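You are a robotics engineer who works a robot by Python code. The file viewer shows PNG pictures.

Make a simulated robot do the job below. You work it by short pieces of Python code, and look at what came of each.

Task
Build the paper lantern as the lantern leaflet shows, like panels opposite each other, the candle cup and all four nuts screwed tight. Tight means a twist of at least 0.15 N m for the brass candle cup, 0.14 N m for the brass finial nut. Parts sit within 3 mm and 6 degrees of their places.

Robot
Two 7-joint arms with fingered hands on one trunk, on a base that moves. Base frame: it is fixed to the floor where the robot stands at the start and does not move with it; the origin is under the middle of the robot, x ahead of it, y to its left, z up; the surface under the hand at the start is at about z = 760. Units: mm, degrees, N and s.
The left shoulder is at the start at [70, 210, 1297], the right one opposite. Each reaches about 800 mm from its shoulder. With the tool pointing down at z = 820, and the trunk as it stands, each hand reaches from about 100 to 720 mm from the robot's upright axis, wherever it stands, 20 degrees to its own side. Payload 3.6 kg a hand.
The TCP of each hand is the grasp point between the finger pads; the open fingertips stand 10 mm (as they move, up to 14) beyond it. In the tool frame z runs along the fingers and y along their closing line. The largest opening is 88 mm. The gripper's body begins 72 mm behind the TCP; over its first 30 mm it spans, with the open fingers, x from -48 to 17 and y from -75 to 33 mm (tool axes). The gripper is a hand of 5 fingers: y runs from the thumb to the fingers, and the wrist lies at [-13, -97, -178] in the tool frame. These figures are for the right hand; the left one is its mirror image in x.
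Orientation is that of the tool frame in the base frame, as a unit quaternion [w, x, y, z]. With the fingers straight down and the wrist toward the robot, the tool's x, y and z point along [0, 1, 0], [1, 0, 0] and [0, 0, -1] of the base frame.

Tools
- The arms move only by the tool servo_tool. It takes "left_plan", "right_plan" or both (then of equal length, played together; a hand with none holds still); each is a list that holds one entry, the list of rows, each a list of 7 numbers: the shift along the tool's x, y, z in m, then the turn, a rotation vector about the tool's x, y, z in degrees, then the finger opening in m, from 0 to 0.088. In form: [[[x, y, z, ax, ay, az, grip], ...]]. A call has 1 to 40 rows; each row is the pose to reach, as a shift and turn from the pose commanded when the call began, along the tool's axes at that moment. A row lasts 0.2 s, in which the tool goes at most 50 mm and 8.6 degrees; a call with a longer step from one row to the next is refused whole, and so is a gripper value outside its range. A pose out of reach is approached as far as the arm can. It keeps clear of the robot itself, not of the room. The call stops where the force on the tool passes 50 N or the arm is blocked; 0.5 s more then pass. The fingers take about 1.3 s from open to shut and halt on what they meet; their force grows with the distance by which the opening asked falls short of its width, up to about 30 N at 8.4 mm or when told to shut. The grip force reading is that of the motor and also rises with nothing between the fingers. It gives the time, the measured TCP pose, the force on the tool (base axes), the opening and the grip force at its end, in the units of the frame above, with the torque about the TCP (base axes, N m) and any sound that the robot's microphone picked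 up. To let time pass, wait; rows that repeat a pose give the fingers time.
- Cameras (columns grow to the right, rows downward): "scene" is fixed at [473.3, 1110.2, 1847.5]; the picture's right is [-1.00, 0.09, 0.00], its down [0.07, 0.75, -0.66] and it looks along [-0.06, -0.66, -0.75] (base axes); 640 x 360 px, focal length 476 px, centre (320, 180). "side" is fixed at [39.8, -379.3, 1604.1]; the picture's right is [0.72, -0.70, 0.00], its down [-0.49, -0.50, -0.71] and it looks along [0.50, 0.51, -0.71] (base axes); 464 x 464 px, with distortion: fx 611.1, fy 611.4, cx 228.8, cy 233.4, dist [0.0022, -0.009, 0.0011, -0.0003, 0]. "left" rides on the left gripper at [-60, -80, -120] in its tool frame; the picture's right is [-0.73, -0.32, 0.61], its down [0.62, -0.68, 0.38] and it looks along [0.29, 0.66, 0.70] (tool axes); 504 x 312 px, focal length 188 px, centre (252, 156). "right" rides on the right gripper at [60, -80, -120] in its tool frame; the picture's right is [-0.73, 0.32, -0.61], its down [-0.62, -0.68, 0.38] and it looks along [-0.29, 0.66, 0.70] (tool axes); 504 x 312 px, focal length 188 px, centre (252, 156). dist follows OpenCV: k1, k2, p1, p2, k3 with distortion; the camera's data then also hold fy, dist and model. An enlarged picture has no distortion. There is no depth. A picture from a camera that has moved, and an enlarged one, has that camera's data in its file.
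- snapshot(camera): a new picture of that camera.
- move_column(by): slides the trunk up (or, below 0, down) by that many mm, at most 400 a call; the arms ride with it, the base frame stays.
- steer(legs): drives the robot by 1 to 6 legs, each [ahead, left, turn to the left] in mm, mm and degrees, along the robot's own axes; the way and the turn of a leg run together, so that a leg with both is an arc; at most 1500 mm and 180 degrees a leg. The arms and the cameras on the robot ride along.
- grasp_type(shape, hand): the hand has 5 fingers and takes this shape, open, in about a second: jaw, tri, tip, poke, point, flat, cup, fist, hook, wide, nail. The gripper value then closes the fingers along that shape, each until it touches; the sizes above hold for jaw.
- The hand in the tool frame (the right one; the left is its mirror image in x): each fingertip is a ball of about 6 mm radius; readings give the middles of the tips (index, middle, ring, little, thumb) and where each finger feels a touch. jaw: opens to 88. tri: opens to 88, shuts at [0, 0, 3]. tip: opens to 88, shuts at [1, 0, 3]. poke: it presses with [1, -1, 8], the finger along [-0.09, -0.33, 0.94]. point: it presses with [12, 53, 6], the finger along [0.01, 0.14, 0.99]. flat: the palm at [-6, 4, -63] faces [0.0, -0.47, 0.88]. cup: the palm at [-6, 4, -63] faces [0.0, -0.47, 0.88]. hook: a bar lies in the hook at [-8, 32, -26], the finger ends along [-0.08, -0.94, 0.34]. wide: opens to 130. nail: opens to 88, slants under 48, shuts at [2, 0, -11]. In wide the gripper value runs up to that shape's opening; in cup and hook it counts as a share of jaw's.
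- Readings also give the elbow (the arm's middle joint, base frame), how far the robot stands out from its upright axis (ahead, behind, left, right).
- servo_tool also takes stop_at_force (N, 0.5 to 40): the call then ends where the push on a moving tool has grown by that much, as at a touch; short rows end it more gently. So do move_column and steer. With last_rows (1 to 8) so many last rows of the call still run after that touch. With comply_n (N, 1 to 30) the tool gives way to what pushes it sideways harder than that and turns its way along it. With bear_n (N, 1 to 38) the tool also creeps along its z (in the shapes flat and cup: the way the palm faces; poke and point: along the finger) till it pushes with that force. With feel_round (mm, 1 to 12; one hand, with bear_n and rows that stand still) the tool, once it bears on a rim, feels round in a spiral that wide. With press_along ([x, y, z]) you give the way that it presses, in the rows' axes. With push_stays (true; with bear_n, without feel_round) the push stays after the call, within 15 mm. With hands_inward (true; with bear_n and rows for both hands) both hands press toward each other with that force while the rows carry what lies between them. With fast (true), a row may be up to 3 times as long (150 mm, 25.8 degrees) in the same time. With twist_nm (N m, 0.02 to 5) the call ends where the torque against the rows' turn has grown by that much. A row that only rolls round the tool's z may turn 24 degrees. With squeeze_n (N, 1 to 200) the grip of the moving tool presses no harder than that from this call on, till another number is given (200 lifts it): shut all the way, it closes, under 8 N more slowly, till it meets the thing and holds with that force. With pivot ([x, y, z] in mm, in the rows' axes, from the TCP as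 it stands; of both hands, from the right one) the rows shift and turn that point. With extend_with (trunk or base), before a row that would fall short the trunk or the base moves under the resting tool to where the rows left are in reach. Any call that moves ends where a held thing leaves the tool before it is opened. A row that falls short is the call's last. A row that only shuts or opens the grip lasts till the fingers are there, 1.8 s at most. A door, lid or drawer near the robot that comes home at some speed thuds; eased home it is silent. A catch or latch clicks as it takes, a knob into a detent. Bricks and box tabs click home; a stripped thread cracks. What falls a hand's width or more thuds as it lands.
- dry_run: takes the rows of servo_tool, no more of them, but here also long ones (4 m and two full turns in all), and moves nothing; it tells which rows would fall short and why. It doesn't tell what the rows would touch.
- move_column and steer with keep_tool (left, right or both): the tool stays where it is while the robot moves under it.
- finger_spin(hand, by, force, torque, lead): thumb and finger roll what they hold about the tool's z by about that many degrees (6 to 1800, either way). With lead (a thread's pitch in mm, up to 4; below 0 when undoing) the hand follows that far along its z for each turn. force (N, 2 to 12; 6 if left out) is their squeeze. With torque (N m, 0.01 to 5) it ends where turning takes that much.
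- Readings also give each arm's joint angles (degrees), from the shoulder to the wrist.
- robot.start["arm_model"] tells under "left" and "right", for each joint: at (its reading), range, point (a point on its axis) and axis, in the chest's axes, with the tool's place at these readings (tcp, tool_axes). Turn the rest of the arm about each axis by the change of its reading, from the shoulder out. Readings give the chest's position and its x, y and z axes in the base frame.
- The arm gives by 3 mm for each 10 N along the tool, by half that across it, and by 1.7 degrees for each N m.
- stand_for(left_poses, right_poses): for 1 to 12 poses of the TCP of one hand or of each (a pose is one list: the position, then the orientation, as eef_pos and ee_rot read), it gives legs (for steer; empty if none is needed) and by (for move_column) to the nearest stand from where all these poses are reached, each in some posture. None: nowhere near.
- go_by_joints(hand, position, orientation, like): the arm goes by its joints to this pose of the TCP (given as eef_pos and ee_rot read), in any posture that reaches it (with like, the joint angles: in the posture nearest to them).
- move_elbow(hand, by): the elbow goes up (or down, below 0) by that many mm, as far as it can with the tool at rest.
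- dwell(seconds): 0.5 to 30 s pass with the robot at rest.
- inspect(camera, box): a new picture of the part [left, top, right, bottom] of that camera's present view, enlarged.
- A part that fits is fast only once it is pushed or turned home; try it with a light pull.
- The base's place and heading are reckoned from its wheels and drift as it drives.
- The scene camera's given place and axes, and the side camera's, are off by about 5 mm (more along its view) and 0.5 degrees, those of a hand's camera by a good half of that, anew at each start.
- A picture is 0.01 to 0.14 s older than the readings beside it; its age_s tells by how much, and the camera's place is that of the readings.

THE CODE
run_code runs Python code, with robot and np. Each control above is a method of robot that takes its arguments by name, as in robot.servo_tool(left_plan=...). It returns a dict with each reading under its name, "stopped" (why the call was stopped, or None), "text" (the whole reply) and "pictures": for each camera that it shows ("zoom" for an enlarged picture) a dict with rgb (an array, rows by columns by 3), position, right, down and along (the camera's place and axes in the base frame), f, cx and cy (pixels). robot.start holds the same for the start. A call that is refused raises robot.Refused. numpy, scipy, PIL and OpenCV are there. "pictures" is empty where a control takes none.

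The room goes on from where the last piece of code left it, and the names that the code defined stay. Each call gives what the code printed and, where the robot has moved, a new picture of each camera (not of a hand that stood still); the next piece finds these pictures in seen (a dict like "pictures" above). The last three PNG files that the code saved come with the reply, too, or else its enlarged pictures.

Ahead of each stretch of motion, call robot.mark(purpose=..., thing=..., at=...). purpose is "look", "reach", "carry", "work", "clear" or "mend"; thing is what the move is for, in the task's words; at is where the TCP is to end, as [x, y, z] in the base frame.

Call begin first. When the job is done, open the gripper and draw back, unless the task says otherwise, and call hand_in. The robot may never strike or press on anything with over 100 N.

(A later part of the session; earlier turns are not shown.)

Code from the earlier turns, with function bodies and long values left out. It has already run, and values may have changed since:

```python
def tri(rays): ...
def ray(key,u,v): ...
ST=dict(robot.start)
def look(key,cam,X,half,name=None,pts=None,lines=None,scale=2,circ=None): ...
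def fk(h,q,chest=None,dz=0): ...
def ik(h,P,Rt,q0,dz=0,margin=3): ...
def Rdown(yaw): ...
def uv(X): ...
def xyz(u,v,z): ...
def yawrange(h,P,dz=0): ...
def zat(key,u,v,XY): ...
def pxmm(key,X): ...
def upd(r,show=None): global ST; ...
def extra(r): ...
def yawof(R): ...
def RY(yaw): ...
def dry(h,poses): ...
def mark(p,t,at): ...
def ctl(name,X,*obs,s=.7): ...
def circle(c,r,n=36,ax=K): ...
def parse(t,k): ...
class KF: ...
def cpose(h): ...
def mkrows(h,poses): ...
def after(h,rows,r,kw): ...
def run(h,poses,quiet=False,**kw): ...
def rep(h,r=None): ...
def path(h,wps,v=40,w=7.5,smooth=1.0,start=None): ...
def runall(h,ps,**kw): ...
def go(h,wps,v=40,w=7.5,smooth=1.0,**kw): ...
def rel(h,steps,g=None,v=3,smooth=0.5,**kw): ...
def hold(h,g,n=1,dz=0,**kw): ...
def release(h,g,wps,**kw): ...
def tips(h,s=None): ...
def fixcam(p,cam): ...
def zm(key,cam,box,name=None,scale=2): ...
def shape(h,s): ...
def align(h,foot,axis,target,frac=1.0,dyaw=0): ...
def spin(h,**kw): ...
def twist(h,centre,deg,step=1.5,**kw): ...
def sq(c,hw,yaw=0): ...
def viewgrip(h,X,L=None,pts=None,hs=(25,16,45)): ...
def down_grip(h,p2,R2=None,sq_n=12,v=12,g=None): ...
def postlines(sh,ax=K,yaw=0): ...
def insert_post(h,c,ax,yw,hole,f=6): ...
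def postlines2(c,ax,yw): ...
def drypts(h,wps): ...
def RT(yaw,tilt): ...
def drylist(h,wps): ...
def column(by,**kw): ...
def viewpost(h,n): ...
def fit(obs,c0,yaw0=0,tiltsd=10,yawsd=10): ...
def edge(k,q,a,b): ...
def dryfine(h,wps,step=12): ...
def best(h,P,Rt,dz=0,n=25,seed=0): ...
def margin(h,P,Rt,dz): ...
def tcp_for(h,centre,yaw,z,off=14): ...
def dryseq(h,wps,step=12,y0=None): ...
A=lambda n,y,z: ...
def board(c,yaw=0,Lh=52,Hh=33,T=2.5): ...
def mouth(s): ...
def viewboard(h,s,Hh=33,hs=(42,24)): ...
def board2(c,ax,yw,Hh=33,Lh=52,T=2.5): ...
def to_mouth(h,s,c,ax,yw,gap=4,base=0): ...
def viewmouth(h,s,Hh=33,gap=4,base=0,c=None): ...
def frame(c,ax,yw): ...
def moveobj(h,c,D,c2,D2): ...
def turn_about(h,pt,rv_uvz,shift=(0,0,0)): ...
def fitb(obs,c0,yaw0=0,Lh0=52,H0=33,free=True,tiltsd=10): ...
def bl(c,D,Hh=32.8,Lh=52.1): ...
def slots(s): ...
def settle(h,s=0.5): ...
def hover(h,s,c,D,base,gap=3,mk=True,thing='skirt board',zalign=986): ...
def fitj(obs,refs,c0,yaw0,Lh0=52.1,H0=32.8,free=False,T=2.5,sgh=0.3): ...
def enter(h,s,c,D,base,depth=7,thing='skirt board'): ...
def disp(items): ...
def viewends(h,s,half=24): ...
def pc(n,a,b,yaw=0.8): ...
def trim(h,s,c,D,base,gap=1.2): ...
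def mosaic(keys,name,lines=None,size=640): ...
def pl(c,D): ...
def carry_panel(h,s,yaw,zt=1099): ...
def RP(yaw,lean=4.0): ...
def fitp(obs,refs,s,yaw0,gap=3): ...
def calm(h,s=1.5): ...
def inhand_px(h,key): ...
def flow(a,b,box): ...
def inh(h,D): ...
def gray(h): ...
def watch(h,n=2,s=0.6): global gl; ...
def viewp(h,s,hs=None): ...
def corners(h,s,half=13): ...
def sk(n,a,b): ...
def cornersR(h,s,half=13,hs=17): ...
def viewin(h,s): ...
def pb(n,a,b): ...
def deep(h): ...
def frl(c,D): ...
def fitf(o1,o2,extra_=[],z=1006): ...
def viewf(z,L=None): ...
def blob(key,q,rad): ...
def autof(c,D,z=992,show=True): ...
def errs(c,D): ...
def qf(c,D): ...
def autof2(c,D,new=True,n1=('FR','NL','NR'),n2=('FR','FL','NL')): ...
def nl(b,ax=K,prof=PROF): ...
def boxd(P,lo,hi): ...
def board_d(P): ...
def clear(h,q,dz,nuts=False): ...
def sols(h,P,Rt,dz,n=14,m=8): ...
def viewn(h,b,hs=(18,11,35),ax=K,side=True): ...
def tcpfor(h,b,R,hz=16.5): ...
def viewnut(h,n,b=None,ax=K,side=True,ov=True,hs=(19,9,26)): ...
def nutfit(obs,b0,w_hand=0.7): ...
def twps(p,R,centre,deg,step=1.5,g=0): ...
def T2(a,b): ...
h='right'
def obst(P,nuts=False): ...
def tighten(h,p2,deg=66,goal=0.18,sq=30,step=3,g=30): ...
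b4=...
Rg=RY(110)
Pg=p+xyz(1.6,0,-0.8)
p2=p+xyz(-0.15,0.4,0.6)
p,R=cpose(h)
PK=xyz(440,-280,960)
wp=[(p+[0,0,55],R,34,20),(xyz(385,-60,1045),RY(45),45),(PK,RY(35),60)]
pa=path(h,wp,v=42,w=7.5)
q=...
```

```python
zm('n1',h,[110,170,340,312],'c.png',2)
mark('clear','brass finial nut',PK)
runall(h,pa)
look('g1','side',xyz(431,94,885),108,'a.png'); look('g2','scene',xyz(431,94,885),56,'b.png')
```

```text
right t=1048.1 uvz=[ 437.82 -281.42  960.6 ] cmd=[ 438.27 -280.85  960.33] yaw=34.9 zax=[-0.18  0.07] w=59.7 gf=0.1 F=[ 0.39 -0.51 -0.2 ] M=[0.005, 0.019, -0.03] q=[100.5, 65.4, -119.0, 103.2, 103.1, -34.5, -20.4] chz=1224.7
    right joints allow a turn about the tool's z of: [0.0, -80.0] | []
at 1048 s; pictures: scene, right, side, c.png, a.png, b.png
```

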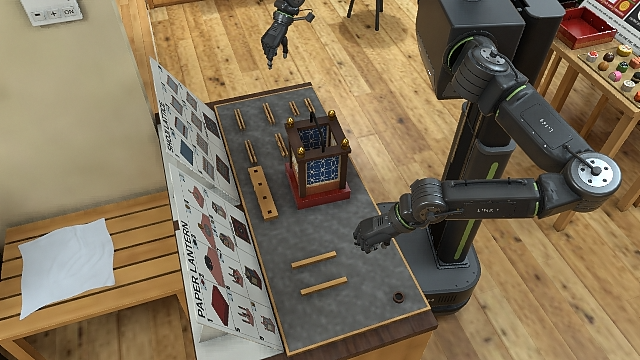

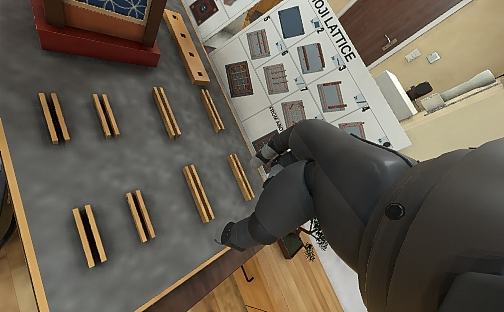

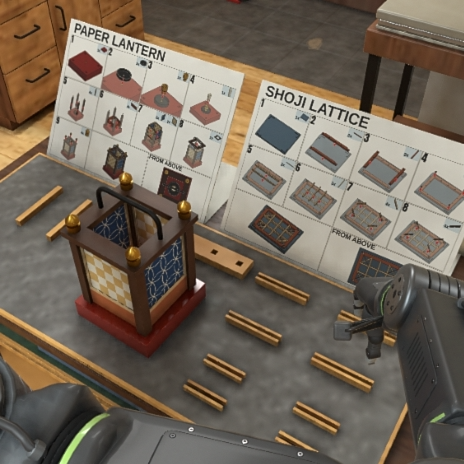

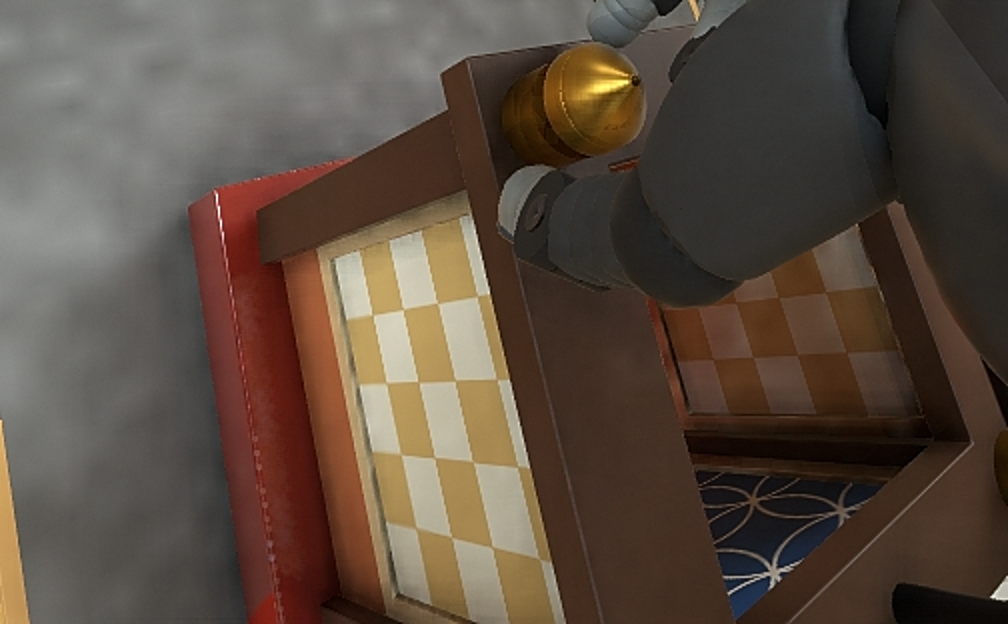

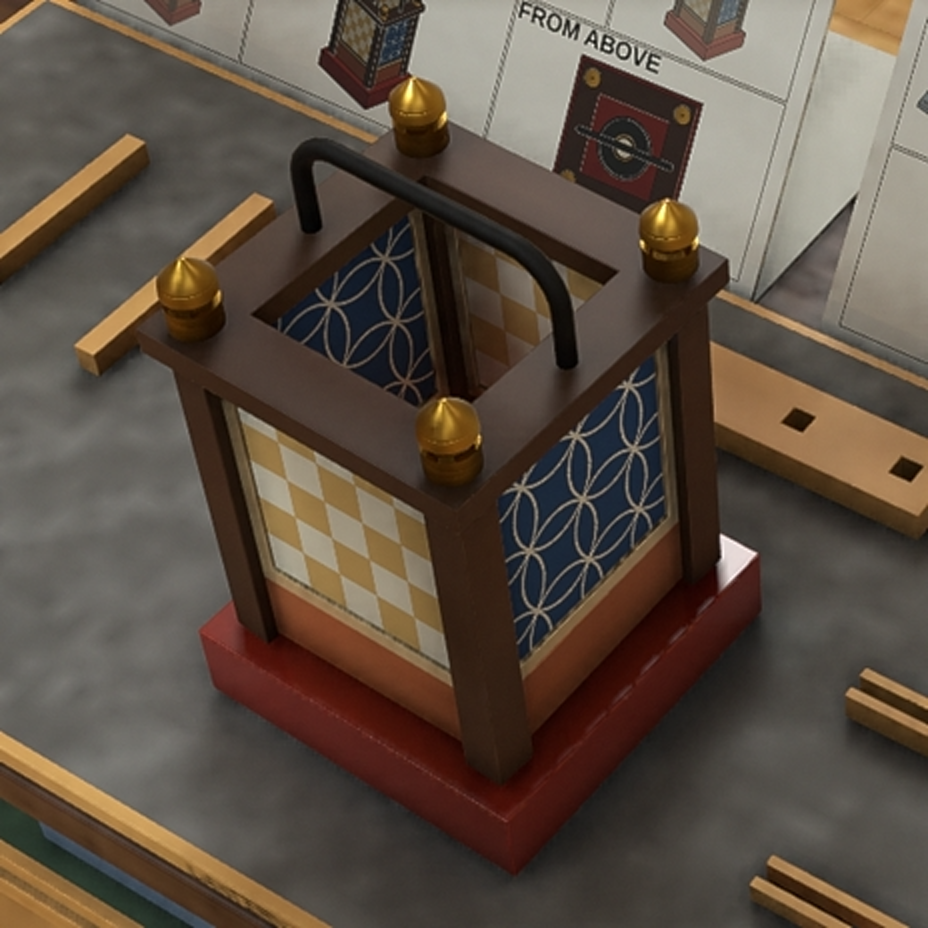

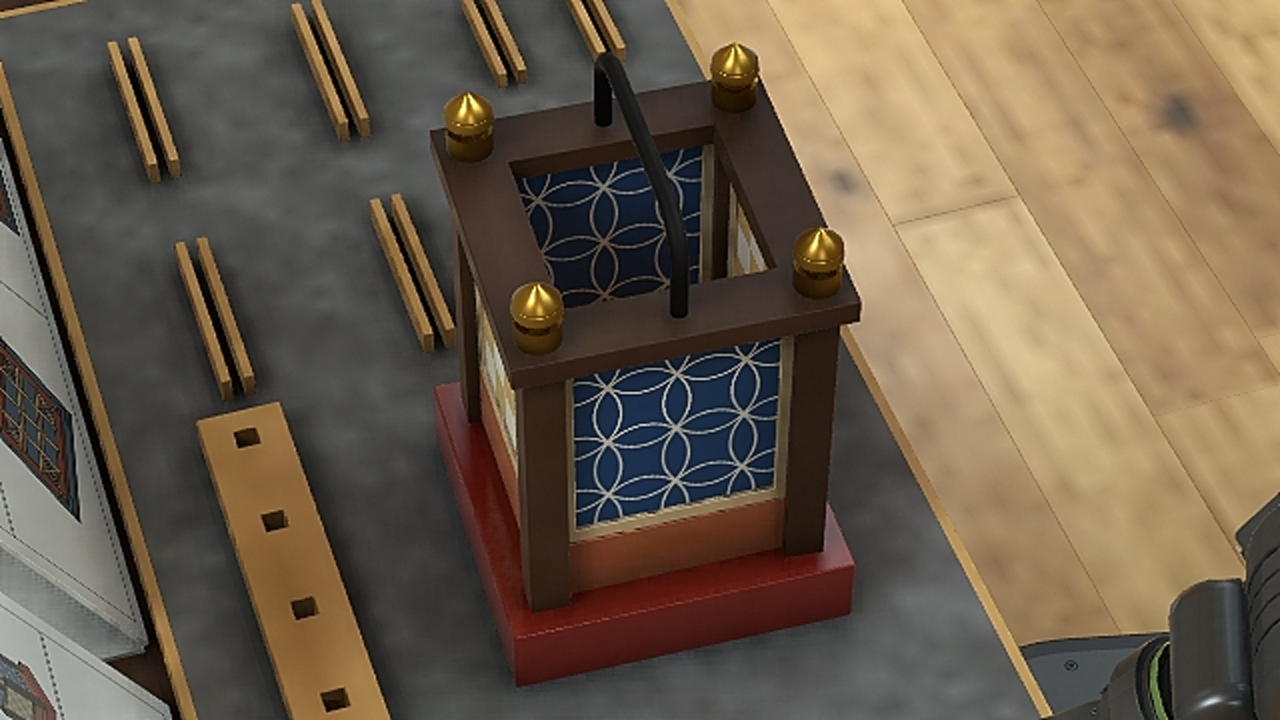

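```python
for nn,a,b_ in[('NL',(183,259),(824,229)),('NR',(444,401),(735,44)),('FL',(414,77),(536,284)),('FR',(667,200),(467,94))]:
    X,e=tri([ray('g1',*a),ray('g2',*b_)]); print(nn,uv(X),e)
for nn,a,b_ in[('frame NL',(138,327),(861,304)),('frame FR',(728,260),(431,131)),('base NL',(200,632),(855,563)),('base FR',(760,554),(435,386))]:
    X,e=tri([ray('g1',*a),ray('g2',*b_)]); print(nn,uv(X),e)
zm('l1','side',[45,15,255,225],'a.png',2)
zm('l2','left',[350,0,504,95],'b.png',2)
zm('l3','right',[20,0,180,99],'c.png',2)
```

```text
NL [ 375.96  154.85 1002.34] [0.88, 0.88]
NR [ 370.96   39.09 1002.61] [0.15, 0.15]
FL [ 492.94  149.31 1002.43] [0.07, 0.07]
FR [ 486.9    33.95 1002.27] [0.03, 0.03]
frame NL [364.14 171.24 972.01] [0.36, 0.36]
frame FR [499.3   18.31 972.  ] [0.08, 0.08]
base NL [357.58 174.28 811.34] [0.04, 0.04]
base FR [503.9   13.12 811.52] [0.19, 0.19]
at 1048 s; pictures: a.png, b.png, c.png
```

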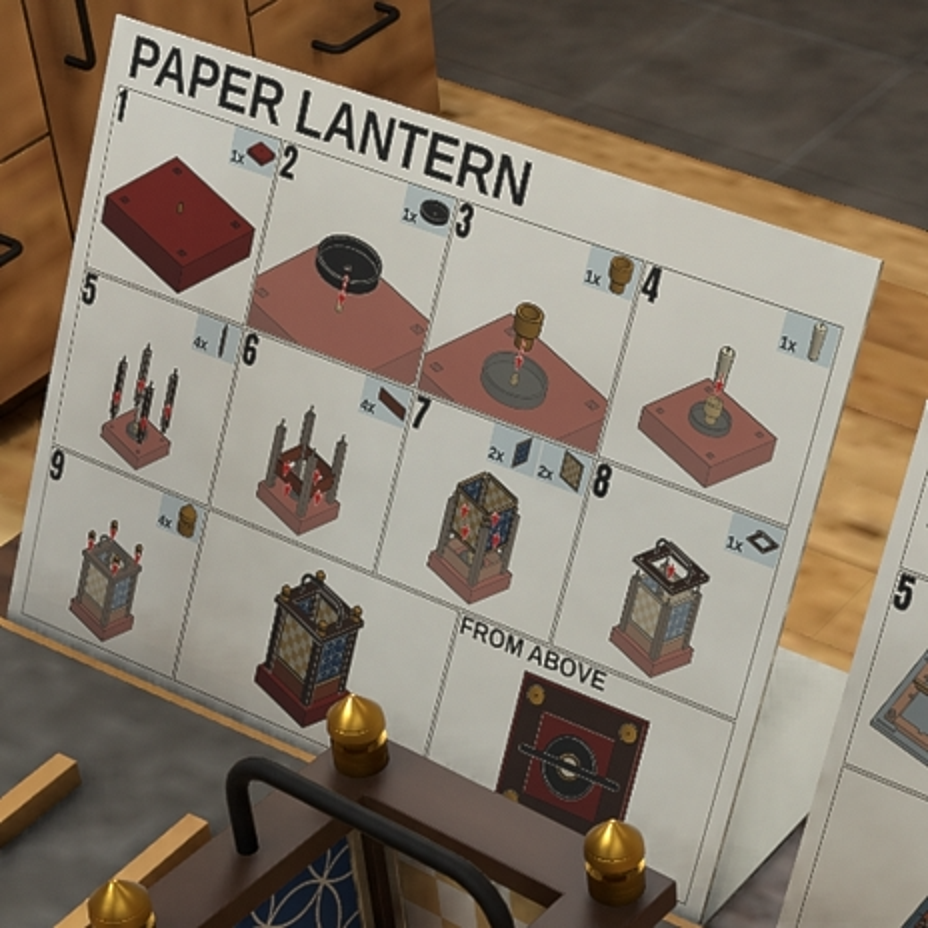

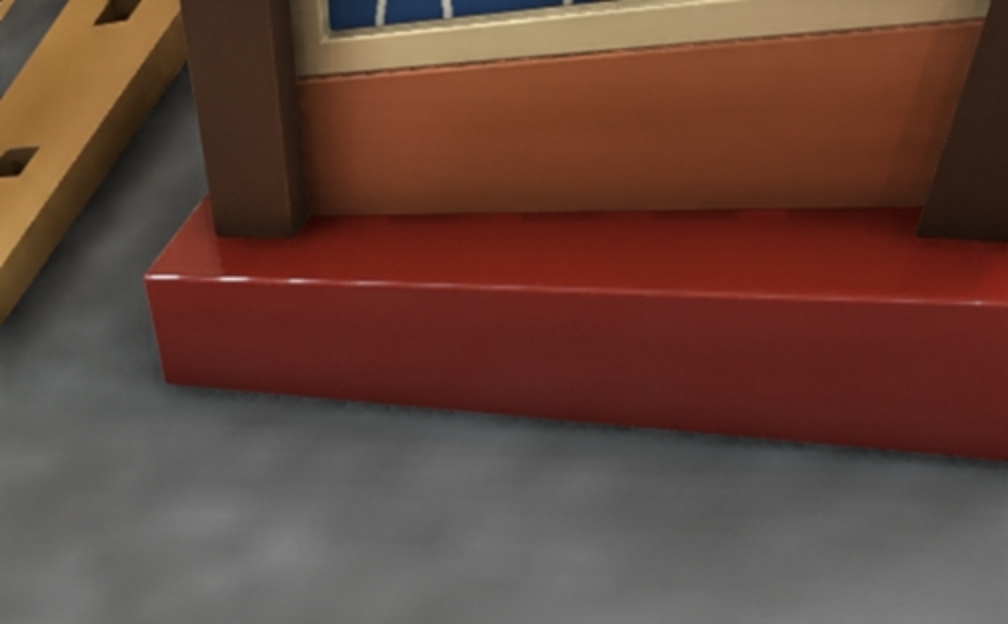

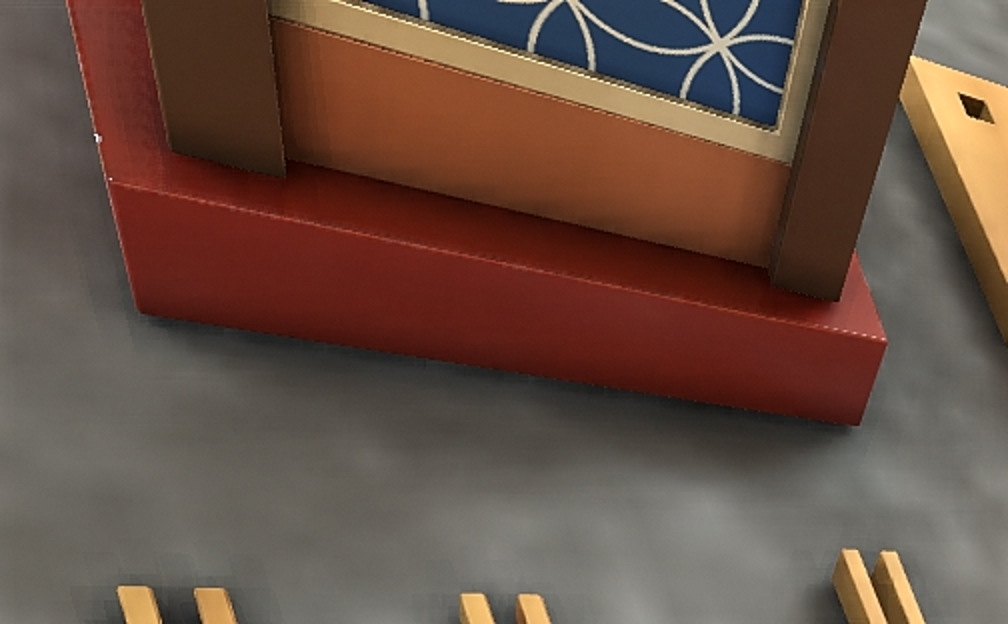

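Request:
hand_in()

```text
Handed in.
```

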